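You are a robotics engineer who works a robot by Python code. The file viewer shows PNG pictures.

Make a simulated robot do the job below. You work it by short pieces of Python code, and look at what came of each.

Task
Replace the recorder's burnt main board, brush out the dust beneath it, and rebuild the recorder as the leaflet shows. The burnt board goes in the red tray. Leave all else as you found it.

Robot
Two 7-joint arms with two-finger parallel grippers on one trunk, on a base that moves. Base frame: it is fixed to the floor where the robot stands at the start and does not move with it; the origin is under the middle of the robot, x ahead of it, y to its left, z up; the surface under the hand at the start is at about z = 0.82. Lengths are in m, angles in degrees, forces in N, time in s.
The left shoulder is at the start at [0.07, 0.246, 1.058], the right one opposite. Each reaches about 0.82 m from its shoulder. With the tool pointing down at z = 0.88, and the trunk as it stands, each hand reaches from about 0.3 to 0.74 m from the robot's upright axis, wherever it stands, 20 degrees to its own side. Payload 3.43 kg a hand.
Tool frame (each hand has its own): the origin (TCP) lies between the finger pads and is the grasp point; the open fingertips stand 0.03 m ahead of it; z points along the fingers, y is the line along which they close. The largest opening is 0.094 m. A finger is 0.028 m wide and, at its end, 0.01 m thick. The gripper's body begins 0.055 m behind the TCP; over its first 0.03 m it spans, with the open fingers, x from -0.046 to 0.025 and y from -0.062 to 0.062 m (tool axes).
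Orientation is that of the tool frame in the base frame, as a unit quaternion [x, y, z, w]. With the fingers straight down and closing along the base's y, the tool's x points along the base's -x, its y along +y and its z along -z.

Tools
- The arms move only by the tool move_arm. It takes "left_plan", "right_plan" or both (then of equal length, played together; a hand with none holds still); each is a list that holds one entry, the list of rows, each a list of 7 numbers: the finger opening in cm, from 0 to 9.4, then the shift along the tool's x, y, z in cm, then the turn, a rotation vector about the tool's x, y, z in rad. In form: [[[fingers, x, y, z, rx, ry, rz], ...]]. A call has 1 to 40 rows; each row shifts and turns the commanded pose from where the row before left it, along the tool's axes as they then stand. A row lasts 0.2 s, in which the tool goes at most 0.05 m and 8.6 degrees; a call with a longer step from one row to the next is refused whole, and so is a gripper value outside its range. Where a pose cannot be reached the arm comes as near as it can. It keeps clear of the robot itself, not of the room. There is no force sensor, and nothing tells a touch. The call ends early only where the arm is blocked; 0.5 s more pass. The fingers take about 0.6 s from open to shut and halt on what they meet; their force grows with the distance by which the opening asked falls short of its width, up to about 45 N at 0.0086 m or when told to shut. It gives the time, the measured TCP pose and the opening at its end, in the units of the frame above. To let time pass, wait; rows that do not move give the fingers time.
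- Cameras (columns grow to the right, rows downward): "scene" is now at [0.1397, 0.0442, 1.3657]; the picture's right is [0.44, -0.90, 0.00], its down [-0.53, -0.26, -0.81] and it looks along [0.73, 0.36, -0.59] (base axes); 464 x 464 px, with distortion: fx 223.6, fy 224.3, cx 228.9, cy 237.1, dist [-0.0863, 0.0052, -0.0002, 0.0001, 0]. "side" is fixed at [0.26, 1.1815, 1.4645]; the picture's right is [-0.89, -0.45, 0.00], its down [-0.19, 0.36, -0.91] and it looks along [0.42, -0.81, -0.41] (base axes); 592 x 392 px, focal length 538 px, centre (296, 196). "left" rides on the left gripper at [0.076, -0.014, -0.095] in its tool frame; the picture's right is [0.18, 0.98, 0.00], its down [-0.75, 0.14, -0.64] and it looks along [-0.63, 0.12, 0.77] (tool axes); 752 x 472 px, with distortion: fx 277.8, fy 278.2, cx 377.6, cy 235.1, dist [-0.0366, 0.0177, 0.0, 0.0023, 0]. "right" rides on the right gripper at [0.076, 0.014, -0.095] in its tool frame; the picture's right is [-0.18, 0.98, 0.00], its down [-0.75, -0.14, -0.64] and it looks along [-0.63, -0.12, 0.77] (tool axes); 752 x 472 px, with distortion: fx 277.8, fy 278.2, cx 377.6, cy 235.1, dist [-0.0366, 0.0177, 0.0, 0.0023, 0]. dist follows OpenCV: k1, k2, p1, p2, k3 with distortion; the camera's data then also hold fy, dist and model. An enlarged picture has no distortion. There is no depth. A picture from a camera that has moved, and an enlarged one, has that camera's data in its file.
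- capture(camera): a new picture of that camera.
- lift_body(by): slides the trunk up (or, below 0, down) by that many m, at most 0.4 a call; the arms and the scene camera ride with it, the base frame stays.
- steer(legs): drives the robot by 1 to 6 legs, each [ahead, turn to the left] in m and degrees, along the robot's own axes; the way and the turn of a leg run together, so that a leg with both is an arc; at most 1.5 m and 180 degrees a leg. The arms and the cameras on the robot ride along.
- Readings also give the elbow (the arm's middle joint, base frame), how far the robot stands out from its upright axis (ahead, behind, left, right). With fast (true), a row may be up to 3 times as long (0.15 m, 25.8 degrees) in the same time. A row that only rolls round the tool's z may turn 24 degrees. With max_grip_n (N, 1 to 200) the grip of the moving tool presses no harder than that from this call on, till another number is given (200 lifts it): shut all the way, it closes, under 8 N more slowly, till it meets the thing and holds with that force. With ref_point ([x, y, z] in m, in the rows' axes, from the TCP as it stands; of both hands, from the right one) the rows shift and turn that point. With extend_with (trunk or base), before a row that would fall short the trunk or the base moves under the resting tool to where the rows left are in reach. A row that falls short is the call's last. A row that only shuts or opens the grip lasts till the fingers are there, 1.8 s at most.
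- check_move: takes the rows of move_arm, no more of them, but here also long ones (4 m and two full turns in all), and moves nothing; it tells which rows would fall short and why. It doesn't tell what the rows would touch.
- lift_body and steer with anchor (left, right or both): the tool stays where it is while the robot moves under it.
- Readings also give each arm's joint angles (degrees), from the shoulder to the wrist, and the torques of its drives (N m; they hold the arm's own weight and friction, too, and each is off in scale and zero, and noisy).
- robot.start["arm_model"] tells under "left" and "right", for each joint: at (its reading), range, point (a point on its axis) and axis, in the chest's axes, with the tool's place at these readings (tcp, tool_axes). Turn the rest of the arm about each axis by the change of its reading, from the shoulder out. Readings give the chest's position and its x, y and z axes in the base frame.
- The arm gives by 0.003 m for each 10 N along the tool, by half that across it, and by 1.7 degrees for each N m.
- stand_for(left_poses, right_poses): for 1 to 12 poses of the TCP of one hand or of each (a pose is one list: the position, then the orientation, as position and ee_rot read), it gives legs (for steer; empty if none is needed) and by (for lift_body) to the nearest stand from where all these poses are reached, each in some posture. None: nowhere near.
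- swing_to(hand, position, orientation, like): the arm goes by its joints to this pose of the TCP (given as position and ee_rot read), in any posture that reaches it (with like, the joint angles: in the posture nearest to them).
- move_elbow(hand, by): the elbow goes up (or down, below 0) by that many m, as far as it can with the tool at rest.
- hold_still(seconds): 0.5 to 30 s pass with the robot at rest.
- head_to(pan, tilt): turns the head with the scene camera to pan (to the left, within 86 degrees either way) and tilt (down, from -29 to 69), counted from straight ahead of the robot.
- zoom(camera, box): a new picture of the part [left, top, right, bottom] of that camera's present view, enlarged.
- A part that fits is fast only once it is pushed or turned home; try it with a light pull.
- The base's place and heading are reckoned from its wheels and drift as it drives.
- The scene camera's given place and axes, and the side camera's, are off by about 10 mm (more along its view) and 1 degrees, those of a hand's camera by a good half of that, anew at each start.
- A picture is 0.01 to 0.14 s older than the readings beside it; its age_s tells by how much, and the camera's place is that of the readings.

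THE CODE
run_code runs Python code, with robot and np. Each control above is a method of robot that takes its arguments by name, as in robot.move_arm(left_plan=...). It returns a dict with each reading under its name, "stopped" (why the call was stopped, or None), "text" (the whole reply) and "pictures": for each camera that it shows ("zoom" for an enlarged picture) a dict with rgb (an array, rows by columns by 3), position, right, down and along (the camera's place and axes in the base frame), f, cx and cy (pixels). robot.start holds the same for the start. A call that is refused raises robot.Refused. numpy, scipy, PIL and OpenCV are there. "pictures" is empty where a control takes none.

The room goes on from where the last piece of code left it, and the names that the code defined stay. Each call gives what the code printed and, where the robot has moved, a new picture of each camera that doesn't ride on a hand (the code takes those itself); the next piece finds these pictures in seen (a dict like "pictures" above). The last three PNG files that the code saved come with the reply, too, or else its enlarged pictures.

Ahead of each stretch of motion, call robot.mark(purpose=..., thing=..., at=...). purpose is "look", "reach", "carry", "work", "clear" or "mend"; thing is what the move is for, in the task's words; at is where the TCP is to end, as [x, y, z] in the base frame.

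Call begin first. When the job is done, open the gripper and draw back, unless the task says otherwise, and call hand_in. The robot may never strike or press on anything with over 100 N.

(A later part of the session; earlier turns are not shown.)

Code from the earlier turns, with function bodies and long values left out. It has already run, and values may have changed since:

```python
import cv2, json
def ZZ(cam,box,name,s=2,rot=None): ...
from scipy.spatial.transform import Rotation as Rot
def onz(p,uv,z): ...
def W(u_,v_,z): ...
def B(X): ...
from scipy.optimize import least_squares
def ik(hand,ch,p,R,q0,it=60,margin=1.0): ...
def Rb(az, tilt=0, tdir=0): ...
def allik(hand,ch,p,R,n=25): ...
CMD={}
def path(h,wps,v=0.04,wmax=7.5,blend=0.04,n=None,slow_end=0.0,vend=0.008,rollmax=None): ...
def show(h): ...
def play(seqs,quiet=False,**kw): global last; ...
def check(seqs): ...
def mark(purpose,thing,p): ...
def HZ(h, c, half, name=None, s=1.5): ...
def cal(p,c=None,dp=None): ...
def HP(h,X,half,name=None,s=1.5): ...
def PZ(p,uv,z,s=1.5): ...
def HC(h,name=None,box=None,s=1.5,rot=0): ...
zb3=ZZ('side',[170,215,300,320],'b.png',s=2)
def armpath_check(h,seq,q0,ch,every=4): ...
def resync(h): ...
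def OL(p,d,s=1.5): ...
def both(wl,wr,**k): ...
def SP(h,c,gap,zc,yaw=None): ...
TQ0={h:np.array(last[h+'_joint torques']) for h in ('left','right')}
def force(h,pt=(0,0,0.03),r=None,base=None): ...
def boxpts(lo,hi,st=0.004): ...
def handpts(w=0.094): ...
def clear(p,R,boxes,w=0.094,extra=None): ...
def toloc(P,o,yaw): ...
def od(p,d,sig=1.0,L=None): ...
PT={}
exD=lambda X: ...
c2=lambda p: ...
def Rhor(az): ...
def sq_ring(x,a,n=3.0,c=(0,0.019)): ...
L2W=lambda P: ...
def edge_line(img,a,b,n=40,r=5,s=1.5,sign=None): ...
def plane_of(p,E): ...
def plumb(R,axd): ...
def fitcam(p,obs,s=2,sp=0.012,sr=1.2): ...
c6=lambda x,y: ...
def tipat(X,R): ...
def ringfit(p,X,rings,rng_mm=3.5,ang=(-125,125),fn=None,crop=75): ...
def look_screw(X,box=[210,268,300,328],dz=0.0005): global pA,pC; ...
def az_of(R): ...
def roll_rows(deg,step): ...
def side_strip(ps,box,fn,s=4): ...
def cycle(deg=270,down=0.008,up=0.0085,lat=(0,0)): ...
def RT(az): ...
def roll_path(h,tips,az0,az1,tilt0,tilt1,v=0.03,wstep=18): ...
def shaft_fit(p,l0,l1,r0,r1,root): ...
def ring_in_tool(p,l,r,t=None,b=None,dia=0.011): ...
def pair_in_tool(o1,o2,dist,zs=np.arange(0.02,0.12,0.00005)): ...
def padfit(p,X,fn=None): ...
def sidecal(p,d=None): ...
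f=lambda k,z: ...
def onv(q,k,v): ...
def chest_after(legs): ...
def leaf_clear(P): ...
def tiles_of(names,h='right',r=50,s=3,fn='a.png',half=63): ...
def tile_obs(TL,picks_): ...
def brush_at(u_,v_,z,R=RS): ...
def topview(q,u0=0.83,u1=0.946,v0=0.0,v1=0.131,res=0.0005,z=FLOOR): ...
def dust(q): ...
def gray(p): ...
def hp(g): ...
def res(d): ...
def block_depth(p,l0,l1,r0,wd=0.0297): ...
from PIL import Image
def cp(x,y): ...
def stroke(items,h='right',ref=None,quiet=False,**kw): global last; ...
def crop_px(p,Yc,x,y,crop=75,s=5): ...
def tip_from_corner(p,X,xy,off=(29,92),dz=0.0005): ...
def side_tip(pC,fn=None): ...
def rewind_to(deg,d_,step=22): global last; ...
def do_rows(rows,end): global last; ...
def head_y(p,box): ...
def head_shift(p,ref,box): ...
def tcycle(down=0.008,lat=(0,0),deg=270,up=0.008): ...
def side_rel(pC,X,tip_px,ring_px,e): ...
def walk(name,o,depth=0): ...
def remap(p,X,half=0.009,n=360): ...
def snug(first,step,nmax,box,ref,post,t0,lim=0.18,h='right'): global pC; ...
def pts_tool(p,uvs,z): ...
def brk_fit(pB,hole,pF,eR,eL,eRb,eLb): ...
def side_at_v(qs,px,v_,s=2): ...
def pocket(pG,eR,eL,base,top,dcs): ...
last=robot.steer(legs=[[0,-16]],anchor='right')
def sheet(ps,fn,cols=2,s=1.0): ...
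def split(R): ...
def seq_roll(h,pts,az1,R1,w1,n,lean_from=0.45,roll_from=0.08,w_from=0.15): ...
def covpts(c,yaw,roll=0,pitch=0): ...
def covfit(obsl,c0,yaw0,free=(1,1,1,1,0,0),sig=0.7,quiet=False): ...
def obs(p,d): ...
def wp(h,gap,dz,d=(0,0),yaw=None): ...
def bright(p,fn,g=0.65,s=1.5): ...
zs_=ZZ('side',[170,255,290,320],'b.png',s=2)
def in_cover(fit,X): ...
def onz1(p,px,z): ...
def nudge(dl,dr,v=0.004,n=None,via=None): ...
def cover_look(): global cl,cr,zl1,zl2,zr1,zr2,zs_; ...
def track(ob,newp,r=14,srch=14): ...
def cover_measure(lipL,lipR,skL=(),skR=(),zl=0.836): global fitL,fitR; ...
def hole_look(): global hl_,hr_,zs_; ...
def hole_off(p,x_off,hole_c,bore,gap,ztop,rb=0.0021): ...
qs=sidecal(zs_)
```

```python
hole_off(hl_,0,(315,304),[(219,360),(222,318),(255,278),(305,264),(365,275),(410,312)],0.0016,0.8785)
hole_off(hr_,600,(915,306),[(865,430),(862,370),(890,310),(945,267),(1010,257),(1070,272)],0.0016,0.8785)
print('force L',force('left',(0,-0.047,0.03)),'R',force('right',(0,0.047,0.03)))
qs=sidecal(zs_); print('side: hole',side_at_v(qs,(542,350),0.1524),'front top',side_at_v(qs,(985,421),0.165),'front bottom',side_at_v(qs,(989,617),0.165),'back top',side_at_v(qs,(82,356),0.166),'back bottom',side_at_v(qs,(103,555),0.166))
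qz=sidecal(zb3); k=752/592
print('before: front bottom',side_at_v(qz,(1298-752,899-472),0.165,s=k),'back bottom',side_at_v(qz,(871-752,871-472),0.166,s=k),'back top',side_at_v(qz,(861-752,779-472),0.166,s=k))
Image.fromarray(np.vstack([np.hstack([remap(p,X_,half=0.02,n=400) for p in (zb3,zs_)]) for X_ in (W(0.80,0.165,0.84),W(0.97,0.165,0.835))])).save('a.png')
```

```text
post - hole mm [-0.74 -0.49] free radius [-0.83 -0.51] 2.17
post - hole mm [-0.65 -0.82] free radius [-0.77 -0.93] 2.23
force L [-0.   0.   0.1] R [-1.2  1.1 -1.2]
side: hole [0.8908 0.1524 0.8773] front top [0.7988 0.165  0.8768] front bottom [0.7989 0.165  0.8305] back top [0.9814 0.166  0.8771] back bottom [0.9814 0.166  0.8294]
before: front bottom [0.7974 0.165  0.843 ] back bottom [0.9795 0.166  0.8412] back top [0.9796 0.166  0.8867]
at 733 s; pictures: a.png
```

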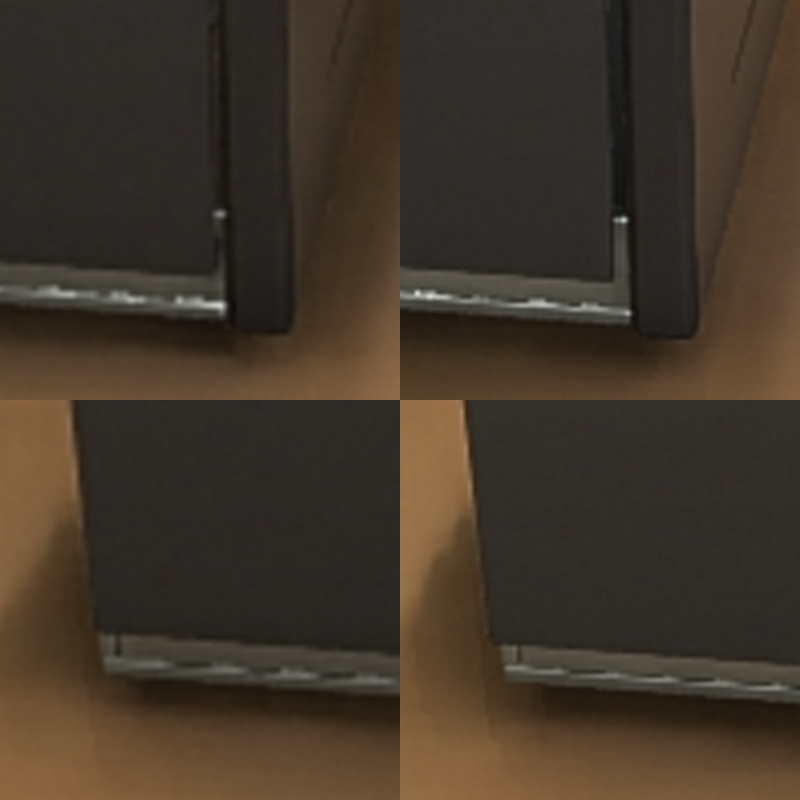

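```python
mark('work','cover',CMD['left'][0]+W(-0.0008,-0.0006,-0.0005))
nudge((-0.0009,-0.0006,-0.0004),(-0.0007,-0.0006,-0.0004),v=0.002)
hole_look()
```

```text
left at [0.8544 0.1255 0.8943] err mm [ 3.1  6.1 -2. ] deg [ 1.07 -0.08  0.97] w 0.0936 q [115.3, -19.2, 15.3, 53.1, 42.1, -16.2, 157.8] elb [0.46 0.35 1.15] tq [18.6, -2.47, 6.58, -8.24, 0.88, -0.22, -0.03] cz 1.0591
right at [ 0.8508 -0.0951  0.8918] err mm [-1.4 -5.8 -1.1] deg [-0.97 -0.03 -1.35] w 0.0938 q [125.3, 26.0, 6.7, 72.5, 57.5, -34.6, 117.1] elb [ 0.44 -0.17  1.19] tq [18.28, -8.37, 12.2, -3.77, 0.74, -2.12, 0.15] cz 1.0591
at 733 s; pictures: scene, side, b.png, a.png
```

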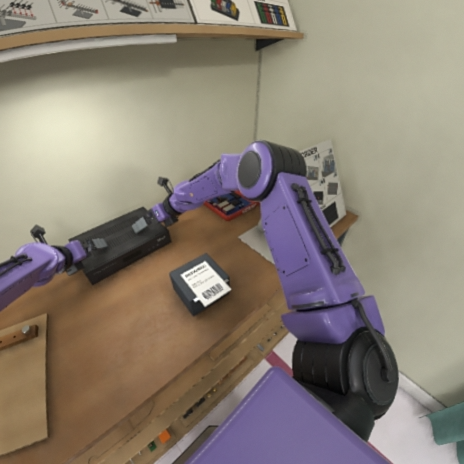

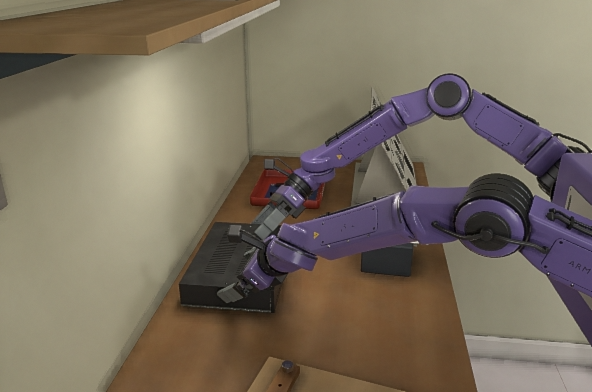

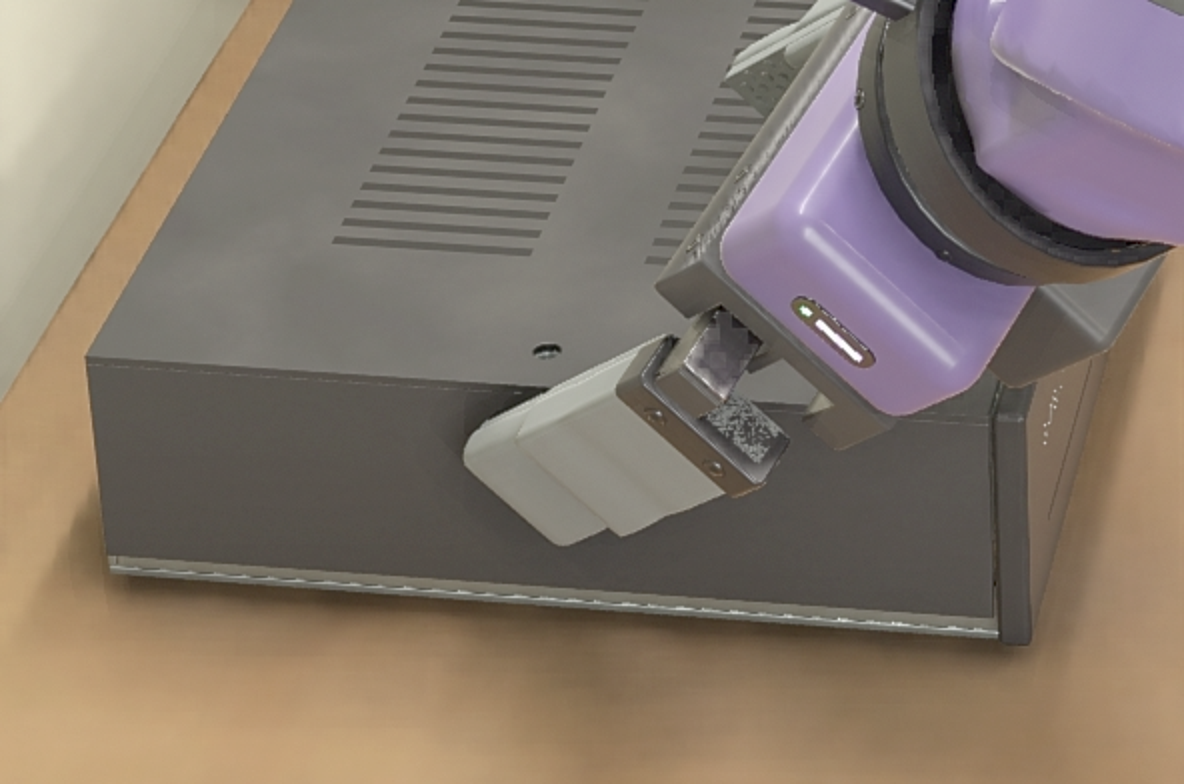

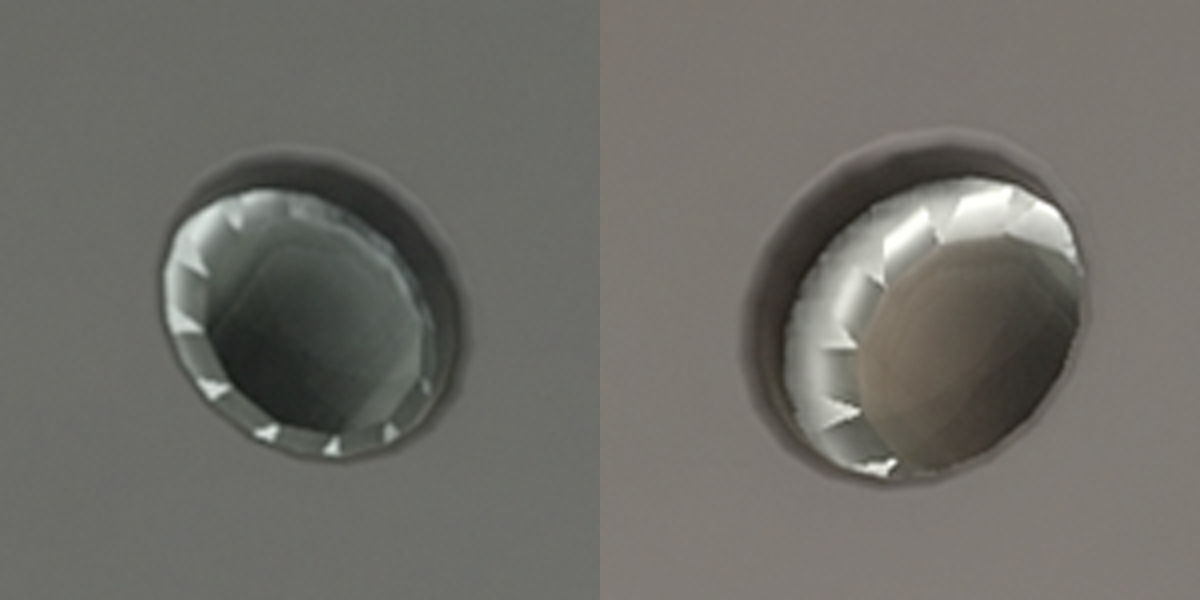

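```python
hole_off(hl_,0,(315,304),[(207,330),(208,275),(240,232),(232,385),(280,425),(335,433),(390,420)],0.0016,0.8785)
hole_off(hr_,600,(915,308),[(862,410),(858,348),(886,288),(941,245),(1005,235),(1068,253)],0.0016,0.8785)
mark('work','cover',CMD['left'][0]+W(0,-0.0006,-0.0005))
nudge((0.0,-0.0007,-0.0006),(-0.0003,-0.0007,-0.0006),v=0.002)
hole_look()
```

```text
post - hole mm [ 0.05 -0.39] free radius [ 0.11 -0.49] 2.2
post - hole mm [-0.24 -0.67] free radius [-0.34 -0.76] 2.21
left at [0.8544 0.1252 0.8942] err mm [ 3.1  6.5 -1.5] deg [1.19 0.06 1.09] w 0.0936 q [115.2, -19.5, 15.0, 52.8, 42.1, -16.4, 158.2] elb [0.46 0.35 1.15] tq [18.2, -3.34, 6.18, -8.93, 1.0, -0.25, 0.03] cz 1.0591
right at [ 0.8505 -0.0964  0.8912] err mm [-1.4 -6.5 -1.1] deg [-0.97 -0.03 -1.35] w 0.0938 q [125.3, 26.1, 6.7, 72.5, 57.5, -34.6, 117.0] elb [ 0.45 -0.17  1.18] tq [17.5, -8.06, 11.02, -3.63, 0.58, -2.11, 0.13] cz 1.0591
at 734 s; pictures: scene, side, b.png, a.png
```

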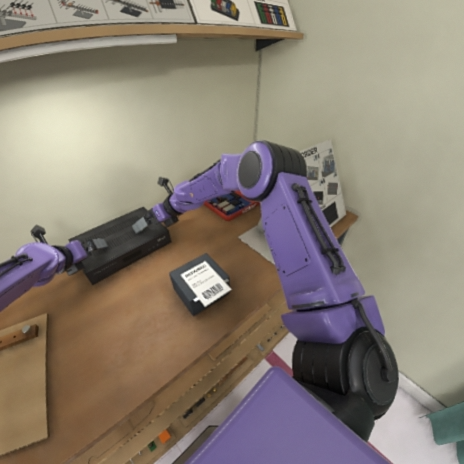

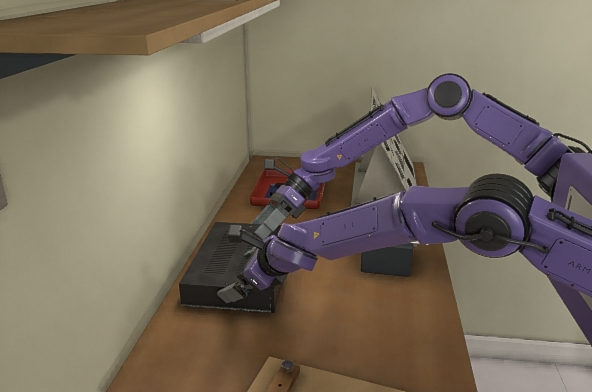

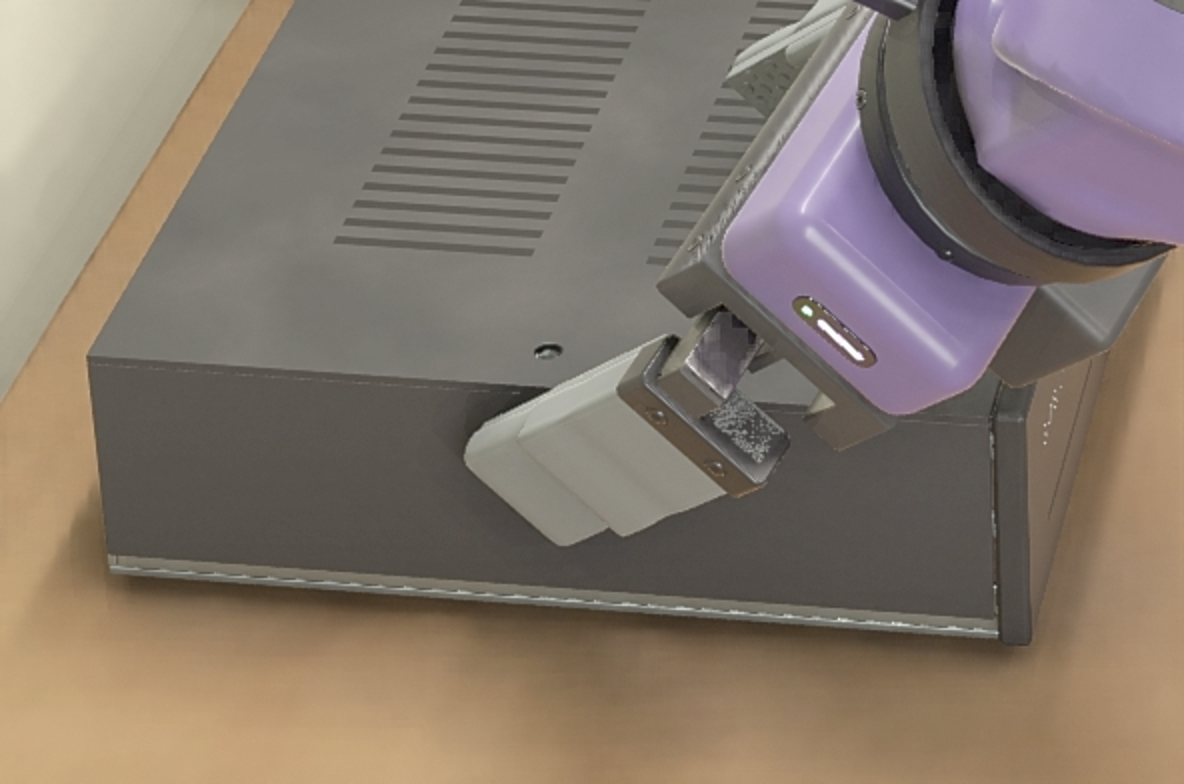

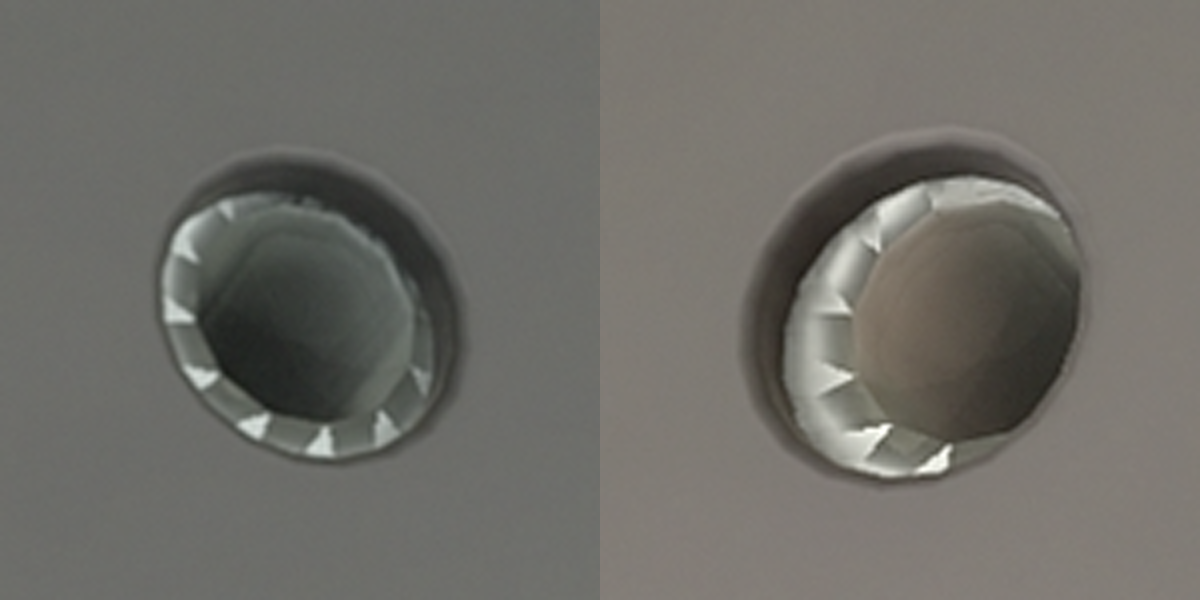

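```python
hole_off(hl_,0,(313,304),[(197,318),(199,262),(233,218),(220,372),(270,412),(325,422),(380,408)],0.0016,0.8785)
hole_off(hr_,600,(915,308),[(855,375),(851,315),(880,252),(932,212),(890,422),(950,440),(1010,430)],0.0016,0.8785)
mark('clear','cover',CMD['left'][0]+W(0,0.014,0))
nudge((0,0.014,0.0),(0,-0.014,0.0),v=0.004)
hl_=HC('left'); hr_=HC('right')
CP=covpts(W(0.8885,0.0145,0.8783),-0.45)
hl_=HP('left',CP['hL'],63); hr_=HP('right',CP['hR'],63)
def br(p): return cv2.resize((255*(p['rgb'][236-75:236+75,376-75:376+75]/255.)**0.7).astype(np.uint8),None,fx=4,fy=4,interpolation=cv2.INTER_CUBIC)
Image.fromarray(np.hstack([br(hl_),br(hr_)])).save('a.png')
```

```text
post - hole mm [ 0.29 -0.28] free radius [ 0.35 -0.38] 2.19
post - hole mm [ 0.28 -0.41] free radius [ 0.31 -0.46] 2.15
left at [0.8546 0.1334 0.894 ] err mm [ 3.3  0.8 -1.7] deg [0.12 0.03 0.21] w 0.092 q [115.3, -16.1, 18.4, 54.8, 41.8, -15.6, 153.8] elb [0.46 0.36 1.15] tq [17.3, 3.66, 1.57, -7.39, 0.19, 0.33, -0.04] cz 1.0583
right at [ 0.85   -0.104   0.8917] err mm [-1.8 -0.  -0.6] deg [-0.07 -0.08 -0.27] w 0.0934 q [124.6, 27.4, 6.8, 71.0, 57.3, -37.7, 117.7] elb [ 0.44 -0.18  1.18] tq [16.85, -2.63, 4.71, -6.77, 0.2, 0.12, 0.13] cz 1.0583
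at 735 s; pictures: scene, side, a.png
```

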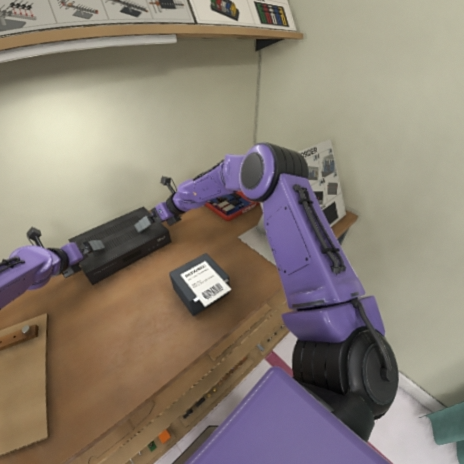

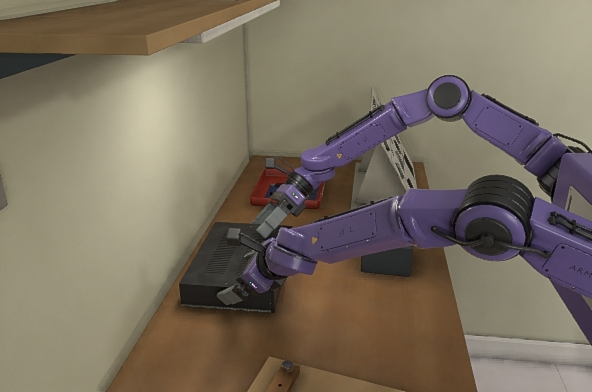

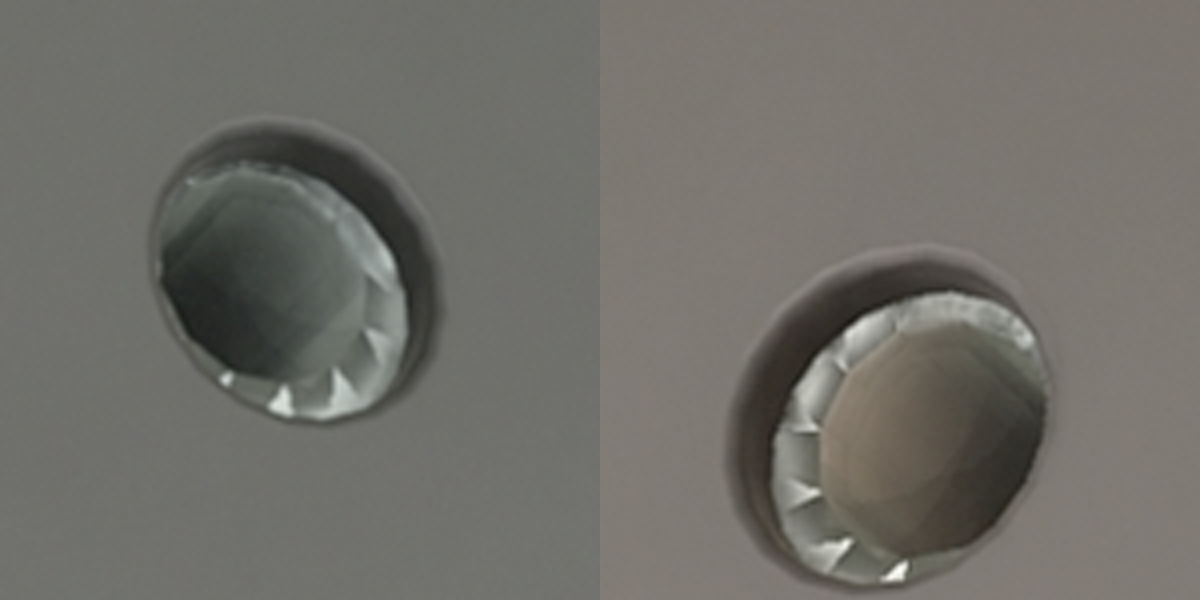

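```python
resync('left'); resync('right')
for tn in (35,44,55,64):
    ch_,_,hd_=chest_after([[0,tn]])
    out=[]
    for nm,X in (('L',W(0.889,0.152,0.911)),('R',W(0.891,-0.097,0.911)),('H4',W(0.761,0.446,0.877)),('H1',W(0.738,0.344,0.877))):
        S=[s for s in allik('right',ch_,X,Rb(180),14) if s[0][5]<0 and s[1][3][2]>1.1]
        if S:
            q_,P_=max(S,key=lambda s:s[1][3][2]); out.append((nm,q_.round().astype(int).tolist()))
        else: out.append((nm,None))
    print(round(hd_),out)
```

```text
57 [('L', [131, 18, -17, 63, 24, -77, 33]), ('R', [134, 33, -43, 60, 35, -79, 3]), ('H4', [112, 11, 40, 52, -18, -86, 85]), ('H1', [133, -20, -19, 84, 51, -67, 36])]
66 [('L', [145, 34, -19, 74, 4, -73, 38]), ('R', [149, 42, -53, 65, 26, -76, 1]), ('H4', None), ('H1', [143, 7, -7, 95, 14, -55, 51])]
77 [('L', [153, 32, -44, 81, 17, -67, 23]), ('R', [144, 45, -80, 66, 53, -80, -15]), ('H4', [139, 19, -3, 84, 2, -62, 67]), ('H1', [137, -13, -40, 106, 61, -62, 17])]
86 [('L', [169, 39, -58, 85, 7, -66, 25]), ('R', [169, 53, -96, 62, 39, -79, -13]), ('H4', [138, 4, -33, 94, 41, -60, 37]), ('H1', [166, 27, -30, 113, -10, -50, 58])]
at 735 s; pictures: none, as the robot has not moved
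```

```python
TN=46.0
bxy=np.array([*last['robot x, y, heading'][:2],0.])
def unturn(X,deg): return bxy+Rot.from_euler('z',-deg,degrees=True).apply(np.array(X)-bxy)
pRp=unturn(W(0.761,0.446,0.955),TN); RRp=Rb(180-TN); print(B(pRp))
pLp=W(0.66,0.37,1.02); RLp=Rot.from_euler('z',20,degrees=True).as_matrix()@CMD['left'][1]
N=18
sr_=seq_roll('right',[CMD['right'][0]+W(-0.005,-0.006,0.06),pRp],180-TN,RRp,3.4,N,lean_from=0.2,roll_from=0.25,w_from=0.35)
sl_=path('left',[(CMD['left'][0]+W(-0.005,0.008,0.055),CMD['left'][1],9.4),(pLp,RLp,9.4)],v=0.03,blend=0.03,n=N)
bx2={'rec':((0.788,-0.125,0.82),(0.982,0.153,0.879)),'box':((0.52,-0.15,0.82),(0.635,0.0,0.89))}
print(check({'left':sl_,'right':sr_}))
for a,b in zip(sl_,sr_): print(B(a[0]).round(3),clear(a[0],a[1],bx2,a[2]/100)['rec'],B(b[0]).round(3),round(split(b[1])[0]),clear(b[0],b[1],bx2,b[2]/100))
```

```text
[ 0.7508 -0.0832  0.955 ]
every row is in reach
[0.854 0.134 0.899] 0.0067 [ 0.85  -0.104  0.894] 12 {'rec': 0.0031, 'box': 0.1091}
[0.853 0.136 0.912] 0.0086 [ 0.849 -0.104  0.898] 12 {'rec': 0.0053, 'box': 0.1117}
[0.851 0.139 0.931] 0.0141 [ 0.849 -0.105  0.904] 12 {'rec': 0.0059, 'box': 0.1156}
[0.844 0.149 0.947] 0.0317 [ 0.848 -0.106  0.912] 12 {'rec': 0.0068, 'box': 0.121}
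[0.831 0.164 0.956] 0.0491 [ 0.847 -0.107  0.922] 13 {'rec': 0.0086, 'box': 0.1294}
[0.816 0.182 0.961] 0.0671 [ 0.845 -0.107  0.932] 17 {'rec': 0.016, 'box': 0.1384}
[0.802 0.199 0.967] 0.0758 [ 0.841 -0.107  0.941] 26 {'rec': 0.0277, 'box': 0.1447}
[0.787 0.217 0.972] 0.0818 [ 0.835 -0.106  0.947] 37 {'rec': 0.037, 'box': 0.1472}
[0.772 0.235 0.978] 0.092 [ 0.826 -0.104  0.951] 48 {'rec': 0.0349, 'box': 0.1394}
[0.758 0.252 0.983] 0.1062 [ 0.815 -0.101  0.953] 59 {'rec': 0.0336, 'box': 0.1314}
[0.743 0.27  0.989] 0.1222 [ 0.803 -0.098  0.953] 70 {'rec': 0.0357, 'box': 0.1246}
[0.728 0.288 0.994] 0.1398 [ 0.791 -0.095  0.954] 81 {'rec': 0.0409, 'box': 0.1159}
[0.713 0.306 1.   ] 0.1587 [ 0.78  -0.091  0.954] 92 {'rec': 0.0474, 'box': 0.1101}
[0.699 0.323 1.005] 0.1785 [ 0.77  -0.089  0.954] 103 {'rec': 0.0497, 'box': 0.1032}
[0.684 0.341 1.011] 0.199 [ 0.762 -0.086  0.955] 114 {'rec': 0.0484, 'box': 0.0992}
[0.671 0.356 1.016] 0.217 [ 0.757 -0.085  0.955] 125 {'rec': 0.0473, 'box': 0.0959}
[0.663 0.366 1.019] 0.2286 [ 0.753 -0.084  0.955] 132 {'rec': 0.0466, 'box': 0.0942}
[0.66 0.37 1.02] 0.2335 [ 0.751 -0.083  0.955] 134 {'rec': 0.0466, 'box': 0.0932}
at 735 s; pictures: scene, side
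```

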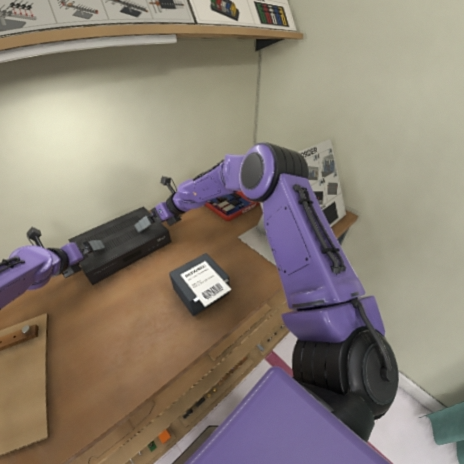

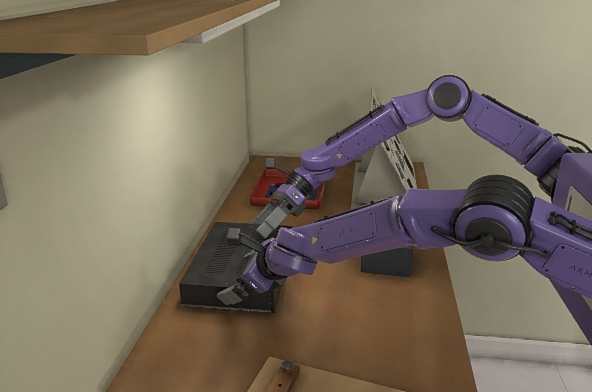

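```python
import inspect
print({k:B(v).round(4) for k,v in PT.items()})
print(check({'left':sl_,'right':sr_}))
```

```text
{'lFR': array([0.8533, 0.0491, 0.8711]), 'lFL': array([0.8527, 0.1053, 0.871 ]), 'lBL': array([0.9216, 0.1058, 0.8725]), 'lBR': array([0.9231, 0.0499, 0.8712]), 'dFR': array([0.8385, 0.0425, 0.8709]), 'dFL': array([0.8377, 0.1118, 0.8714]), 'dBL': array([0.9363, 0.1128, 0.8726]), 'dBR': array([0.938 , 0.0431, 0.871 ]), 'bpF': array([0.8089, 0.0769, 0.8619]), 'bpB': array([0.9671, 0.0784, 0.8605]), 'sFL': array([0.8272, 0.1312, 0.8381]), 'rFL': array([0.827 , 0.1311, 0.8356]), 'rFR': array([ 0.8285, -0.0029,  0.8356]), 'rBL': array([0.947 , 0.1321, 0.8356]), 'sBR': array([ 0.9479, -0.0015,  0.8387]), 'mFL': array([0.8193, 0.1393, 0.8336]), 'mFR': array([ 0.8205, -0.0105,  0.8349]), 'mBR': array([ 0.9564, -0.0097,  0.8351]), 'kBL': array([0.9722, 0.1162, 0.8594]), 'pl1': array([ 0.8292, -0.0382,  0.8566]), 'pl2': array([ 0.8291, -0.0346,  0.8572]), 'pl3': array([ 0.8644, -0.0343,  0.8572]), 'bigcap': array([ 0.8469, -0.0621,  0.8577]), 'cap1': array([ 0.9291, -0.0738,  0.8425]), 'tr1': array([ 0.8849, -0.0399,  0.856 ]), 'tr2': array([ 0.8968, -0.0404,  0.8557]), 'kBR': array([0.9737, 0.0409, 0.8585]), 'postR': array([ 0.8924, -0.0967,  0.8769]), 'psFR': array([ 0.8195, -0.086 ,  0.8321]), 'stF_R': array([0.835 , 0.064 , 0.8729]), 'stF_L': array([0.835 , 0.0909, 0.8709]), 'postL': array([0.8894, 0.1524, 0.877 ]), 'H2': array([0.7457, 0.378 , 0.8434]), 'H3': array([0.7536, 0.4121, 0.8434]), 'oFL': array([0.8272, 0.1311, 0.834 ]), 'oBR': array([ 0.9479, -0.0015,  0.834 ]), 'pFR': array([ 0.8285, -0.0029,  0.8405]), 'pBL': array([0.947 , 0.1321, 0.8405])}
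every row is in reach
at 735 s; pictures: scene, side
```

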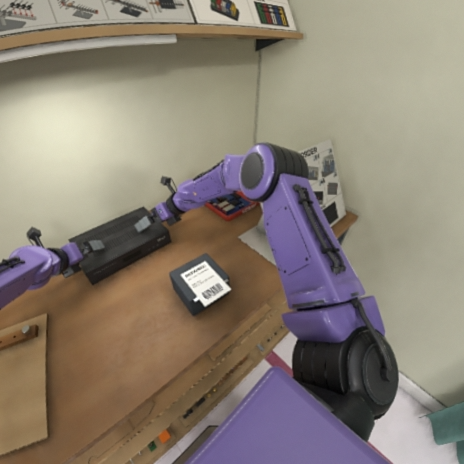

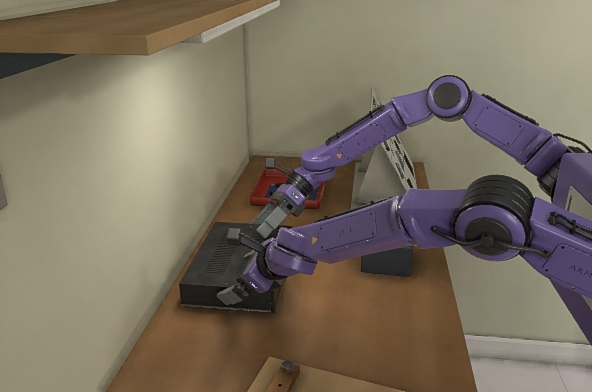

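```python
for a,b in zip(sl_,sr_):
    print(B(a[0]).round(3),round(a[2],1),round(split(a[1])[0]),round(np.degrees(np.linalg.norm(split(a[1])[1]))),'|',B(b[0]).round(3),round(b[2],1),round(split(b[1])[0]),round(np.degrees(np.linalg.norm(split(b[1])[1]))))
print(last['text'])
```

```text
[0.854 0.134 0.899] 9.4 347 52 | [ 0.85  -0.104  0.894] 9.4 12 52
[0.853 0.136 0.912] 9.4 347 52 | [ 0.849 -0.104  0.898] 9.4 12 52
[0.851 0.139 0.931] 9.4 347 52 | [ 0.849 -0.105  0.904] 9.4 12 52
[0.844 0.149 0.947] 9.4 348 52 | [ 0.848 -0.106  0.912] 9.4 12 52
[0.831 0.164 0.956] 9.4 349 52 | [ 0.847 -0.107  0.922] 9.4 13 51
[0.816 0.182 0.961] 9.4 351 52 | [ 0.845 -0.107  0.932] 9.4 17 47
[0.802 0.199 0.967] 9.4 352 52 | [ 0.841 -0.107  0.941] 9.3 26 43
[0.787 0.217 0.972] 9.4 354 52 | [ 0.835 -0.106  0.947] 9.0 37 38
[0.772 0.235 0.978] 9.4 355 52 | [ 0.826 -0.104  0.951] 8.4 48 34
[0.758 0.252 0.983] 9.4 357 52 | [ 0.815 -0.101  0.953] 7.7 59 30
[0.743 0.27  0.989] 9.4 358 52 | [ 0.803 -0.098  0.953] 7.1 70 25
[0.728 0.288 0.994] 9.4 360 52 | [ 0.791 -0.095  0.954] 6.5 81 21
[0.713 0.306 1.   ] 9.4 1 52 | [ 0.78  -0.091  0.954] 5.9 92 16
[0.699 0.323 1.005] 9.4 3 52 | [ 0.77  -0.089  0.954] 5.2 103 12
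[0.684 0.341 1.011] 9.4 5 52 | [ 0.762 -0.086  0.955] 4.6 114 8
[0.671 0.356 1.016] 9.4 6 52 | [ 0.757 -0.085  0.955] 4.0 125 3
[0.663 0.366 1.019] 9.4 7 52 | [ 0.753 -0.084  0.955] 3.5 132 1
[0.66 0.37 1.02] 9.4 7 52 | [ 0.751 -0.083  0.955] 3.4 134 0
t: 735.1
left_position: [0.7552, 0.4216, 0.894]
left_ee_rot: [0.896, 0.058, 0.405, 0.17]
left_width: 0.092
left_joint angles: [115.3, -16.1, 18.4, 54.8, 41.8, -15.6, 153.8]
left_joint torques: [17.3, 3.66, 1.57, -7.39, 0.19, 0.33, -0.04]
left_elbow: [0.3055, 0.4969, 1.1491]
right_position: [0.8333, 0.1974, 0.8917]
right_ee_rot: [0.862, 0.25, 0.324, -0.298]
right_width: 0.0934
right_joint angles: [124.6, 27.4, 6.8, 71.0, 57.3, -37.7, 117.7]
right_joint torques: [16.85, -2.63, 4.71, -6.77, 0.2, 0.12, 0.13]
right_elbow: [0.4785, -0.0132, 1.1809]
left joints allow a turn about the tool's z of: [360.0, -20.0]
right joints allow a turn about the tool's z of: [60.0, -350.0]
trunk travel left (down, up): [-0.639, 0.201]
robot x, y, heading: [0.0572, 0.2273, 21.9]
stands out: [0.765, 0.272, 0.313, 0.465]
chest position: [0.0607, 0.2271, 1.0583]
chest axes: [[0.928, 0.3726, -0.0003], [-0.3726, 0.928, 0.0002], [0.0003, -0.0001, 1.0]]
head pan, tilt: [-45.1, 42.1]
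at 735 s; pictures: none, as the robot has not moved
```

```python
mark('reach','thumb screw',pRp)
r=play({'left':sl_,'right':sr_},fast=True)
print(r['text'])
```

```text
left at [0.6583 0.37   1.021 ] err mm [-1.7  0.   1. ] deg [-0.22  0.27 -0.52] w 0.092 q [169.6, 27.1, 16.4, 127.9, 69.5, 13.7, 102.9] elb [0.27 0.57 1.31] tq [8.56, -2.48, 3.66, -5.93, -0.11, -0.16, -0.01] cz 1.0585
right at [ 0.7526 -0.0831  0.9552] err mm [1.8 0.2 0.2] deg [-0.25  0.03  0.27] w 0.0343 q [136.7, 6.1, 0.0, 69.4, 17.5, -79.5, 67.6] elb [ 0.43 -0.07  1.25] tq [16.6, -1.29, 1.6, -7.4, -0.15, 0.11, 0.19] cz 1.0585
t: 739.3
left_position: [0.489, 0.5754, 1.021]
left_ee_rot: [0.874, 0.21, 0.426, 0.101]
left_width: 0.092
left_joint angles: [169.6, 27.1, 16.4, 127.9, 69.5, 13.7, 102.9]
left_joint torques: [8.56, -2.48, 3.66, -5.93, -0.11, -0.16, -0.01]
left_elbow: [0.0565, 0.6262, 1.3107]
right_position: [0.7347, 0.1832, 0.9552]
right_ee_rot: [0.22, 0.975, -0.002, 0.001]
right_width: 0.0343
right_joint angles: [136.7, 6.1, 0.0, 69.4, 17.5, -79.5, 67.6]
right_joint torques: [16.6, -1.29, 1.6, -7.4, -0.15, 0.11, 0.19]
right_elbow: [0.4296, 0.0793, 1.2496]
left joints allow a turn about the tool's z of: [280.0, -100.0]
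right joints allow a turn about the tool's z of: [120.0, -280.0]
trunk travel left (down, up): [-0.639, 0.201]
robot x, y, heading: [0.0572, 0.2273, 21.9]
stands out: [0.662, 0.272, 0.441, 0.35]
chest position: [0.0608, 0.227, 1.0585]
chest axes: [[0.928, 0.3727, -0.0003], [-0.3727, 0.928, 0.0004], [0.0004, -0.0002, 1.0]]
head pan, tilt: [-45.1, 42.1]
at 739 s; pictures: scene, side
```

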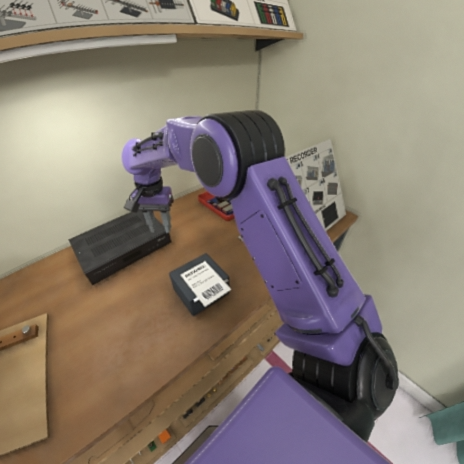

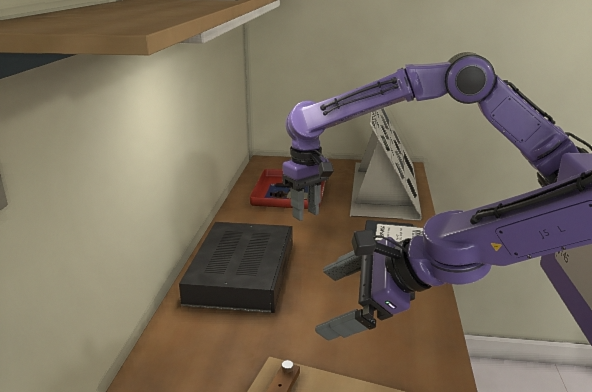

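```python
pS_cover0=robot.zoom(camera='side',box=[170,205,310,320])['pictures']['zoom']
mark('reach','thumb screw',W(0.761,0.446,0.955))
r=robot.steer(legs=[[0,46]]); last=r
print(r['text'])
resync('left'); resync('right'); show('left'); show('right')
p=HC('right','a.png')
ZZ('side',[170,205,310,320],'b.png')
```

```text
t: 742.0
left_position: [0.0966, 0.7791, 1.0208]
left_ee_rot: [0.715, 0.545, 0.43, -0.083]
left_width: 0.092
left_joint angles: [169.5, 27.3, 16.8, 127.9, 69.8, 14.6, 102.4]
left_joint torques: [9.18, -2.06, 3.75, -5.63, -0.08, -0.23, 0.0]
left_elbow: [-0.2353, 0.4957, 1.3072]
right_position: [0.5501, 0.6912, 0.9555]
right_ee_rot: [-0.188, 0.982, 0.0, 0.001]
right_width: 0.0343
right_joint angles: [136.7, 6.1, -0.1, 69.5, 17.6, -79.4, 67.7]
right_joint torques: [16.92, 0.0, 1.47, -6.93, -0.16, 0.16, 0.13]
right_elbow: [0.4207, 0.4018, 1.247]
trunk travel left (down, up): [-0.638, 0.202]
robot x, y, heading: [0.0575, 0.2306, 69.1]
stands out: [0.661, 0.272, 0.441, 0.35]
chest position: [0.0609, 0.2271, 1.0585]
chest axes: [[0.3555, 0.9347, -0.0002], [-0.9347, 0.3555, 0.0005], [0.0006, 0.0, 1.0]]
head pan, tilt: [-45.1, 42.1]
left at [0.3609 0.6972 1.0208] err mm [-0.5  0.1 -0.5] deg [ 0.14  0.01 -0.06] w 0.092 q [169.5, 27.3, 16.8, 127.9, 69.8, 14.6, 102.4] elb [-0.05  0.55  1.31] tq [9.18, -2.06, 3.75, -5.63, -0.08, -0.23, 0.0] cz 1.0585
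right at [0.7557 0.4574 0.9555] err mm [-0.5 -1.2 -0.2] deg [ 0.06  0.06 -0.  ] w 0.0343 q [136.7, 6.1, -0.1, 69.5, 17.6, -79.4, 67.7] elb [0.53 0.23 1.25] tq [16.92, 0.0, 1.47, -6.93, -0.16, 0.16, 0.13] cz 1.0585
at 742 s; pictures: scene, side, a.png, b.png
```

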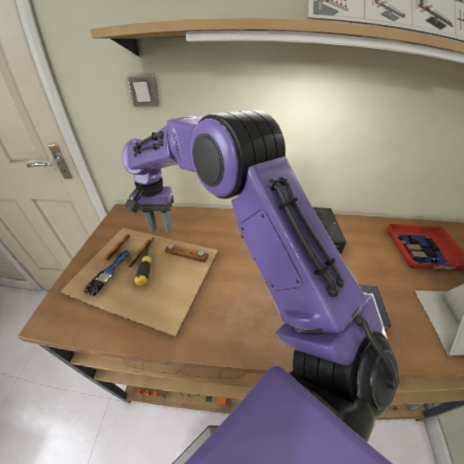

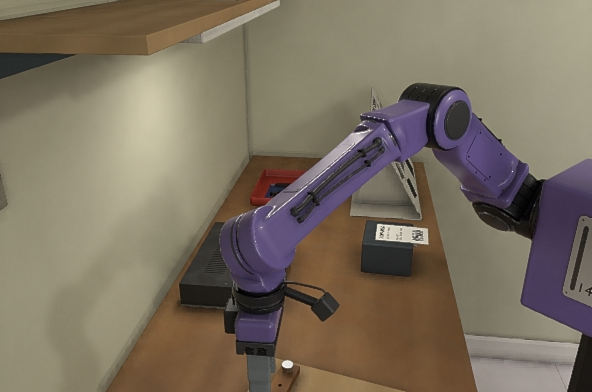

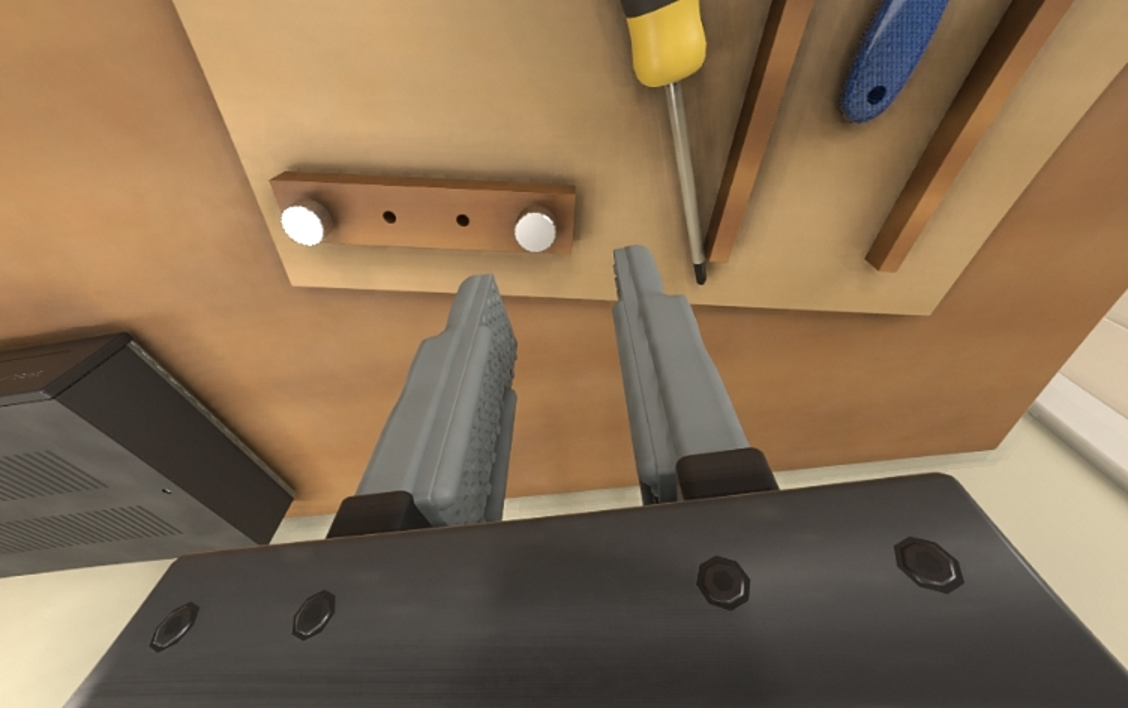

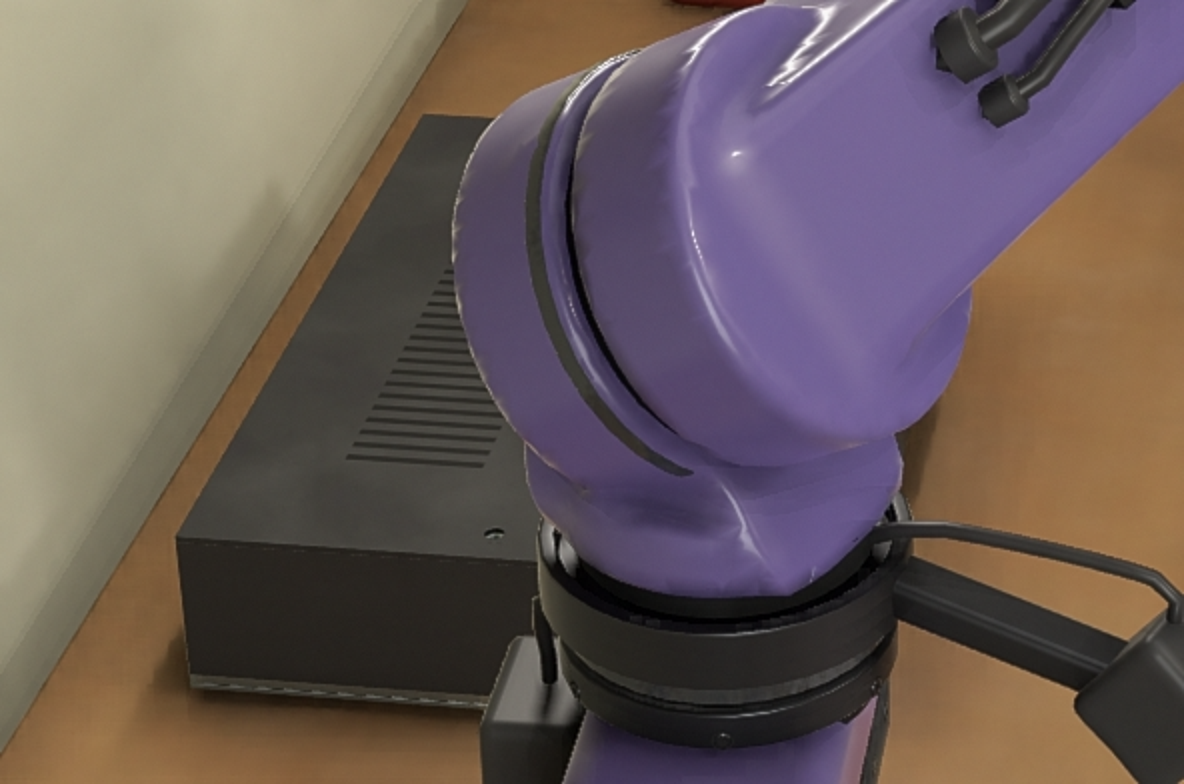

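```python
pA=HZ('right',(462,222),85,'a.png')
pB_=HZ('right',(345,220),70,'b.png')
print(PZ(p,[(389,216),(462,220)],0.8434))
print(PZ(p,[(302,225),(535,231)],0.8557))
print(PZ(p,[(167,491)],0.878))
```

```text
[[0.7466 0.3769 0.8434]
 [0.7549 0.4108 0.8434]]
[[0.7393 0.3418 0.8557]
 [0.7615 0.4459 0.8557]]
[0.8908 0.1522 0.878 ]
at 742 s; pictures: a.png, b.png
```

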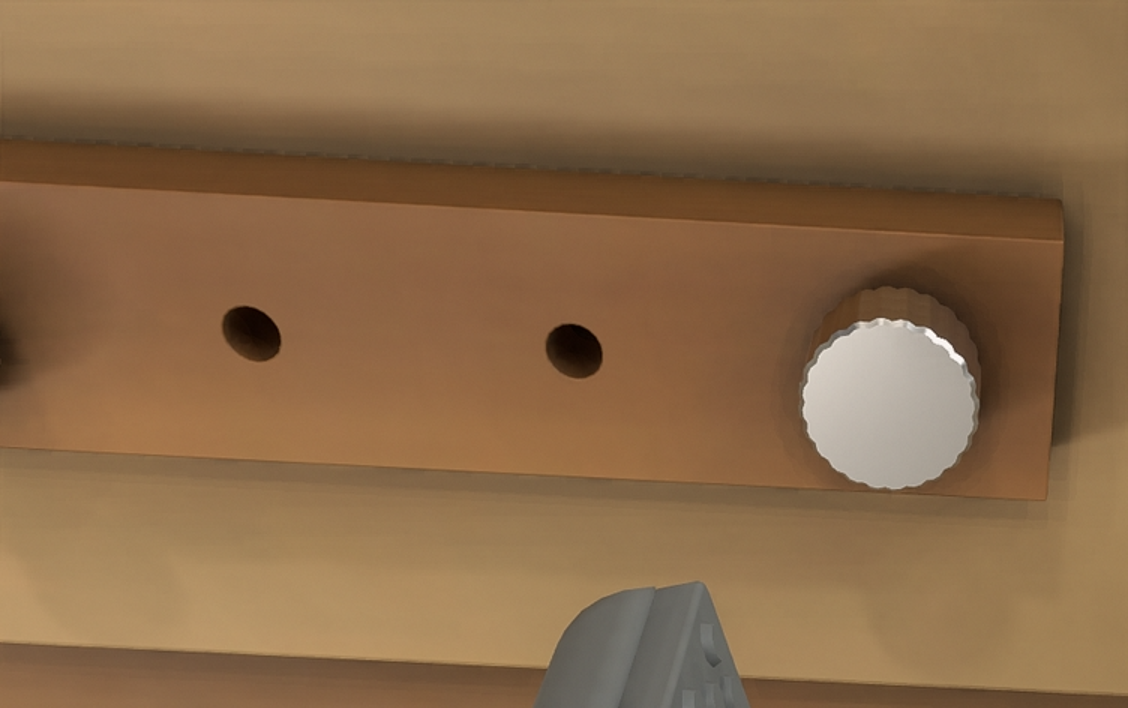

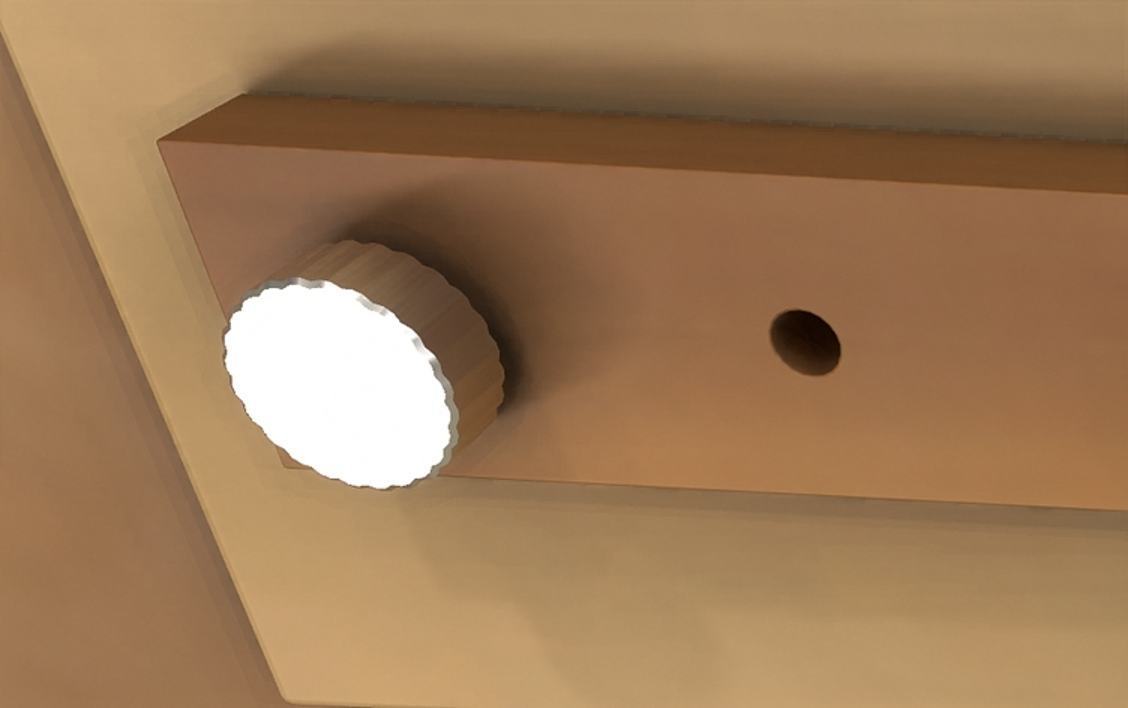

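```python
print(PZ(pA,[(251,333),(574,351)],0.8434))
o=PZ(pA,[(801,405),(979,402),(890,320),(892,489),(828,346),(954,345),(829,466),(953,463)],0.8557)
def circ(o):
    s=least_squares(lambda c: np.linalg.norm(o[:,:2]-c[:2],axis=1)-c[2],np.r_[o[:,:2].mean(0),0.009],x_scale=0.001); return s.x,np.abs(s.fun).max()
print(circ(o)); cH4=circ(o)[0]
o=PZ(pB_,[(223,355),(300,279),(457,418),(382,489),(388,313),(266,445),(247,294),(438,470)],0.8557); print(circ(o))
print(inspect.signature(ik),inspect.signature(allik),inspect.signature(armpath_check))
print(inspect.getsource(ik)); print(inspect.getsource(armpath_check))
```

```text
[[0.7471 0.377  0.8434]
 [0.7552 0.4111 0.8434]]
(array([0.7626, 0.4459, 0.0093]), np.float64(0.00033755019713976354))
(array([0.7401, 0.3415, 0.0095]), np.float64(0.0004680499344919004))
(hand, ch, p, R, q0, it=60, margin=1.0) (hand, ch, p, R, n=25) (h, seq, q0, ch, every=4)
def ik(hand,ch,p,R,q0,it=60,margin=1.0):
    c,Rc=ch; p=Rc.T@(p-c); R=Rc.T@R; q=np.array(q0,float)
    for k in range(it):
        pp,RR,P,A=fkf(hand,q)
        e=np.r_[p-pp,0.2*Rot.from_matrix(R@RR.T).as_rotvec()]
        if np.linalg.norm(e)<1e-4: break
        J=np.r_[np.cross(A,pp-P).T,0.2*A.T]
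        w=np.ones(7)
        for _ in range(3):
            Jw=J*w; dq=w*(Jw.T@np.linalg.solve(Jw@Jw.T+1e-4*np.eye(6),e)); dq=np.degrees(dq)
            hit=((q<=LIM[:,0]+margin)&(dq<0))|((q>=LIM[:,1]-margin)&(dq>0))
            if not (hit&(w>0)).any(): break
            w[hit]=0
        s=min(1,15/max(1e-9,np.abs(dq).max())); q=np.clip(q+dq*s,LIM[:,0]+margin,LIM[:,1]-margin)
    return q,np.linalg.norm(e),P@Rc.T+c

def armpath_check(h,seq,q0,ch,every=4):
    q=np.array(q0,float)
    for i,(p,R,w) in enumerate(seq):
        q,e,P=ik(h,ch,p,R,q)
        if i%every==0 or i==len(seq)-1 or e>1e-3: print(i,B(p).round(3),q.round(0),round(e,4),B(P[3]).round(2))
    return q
at 742 s; pictures: none, as the robot has not moved
```

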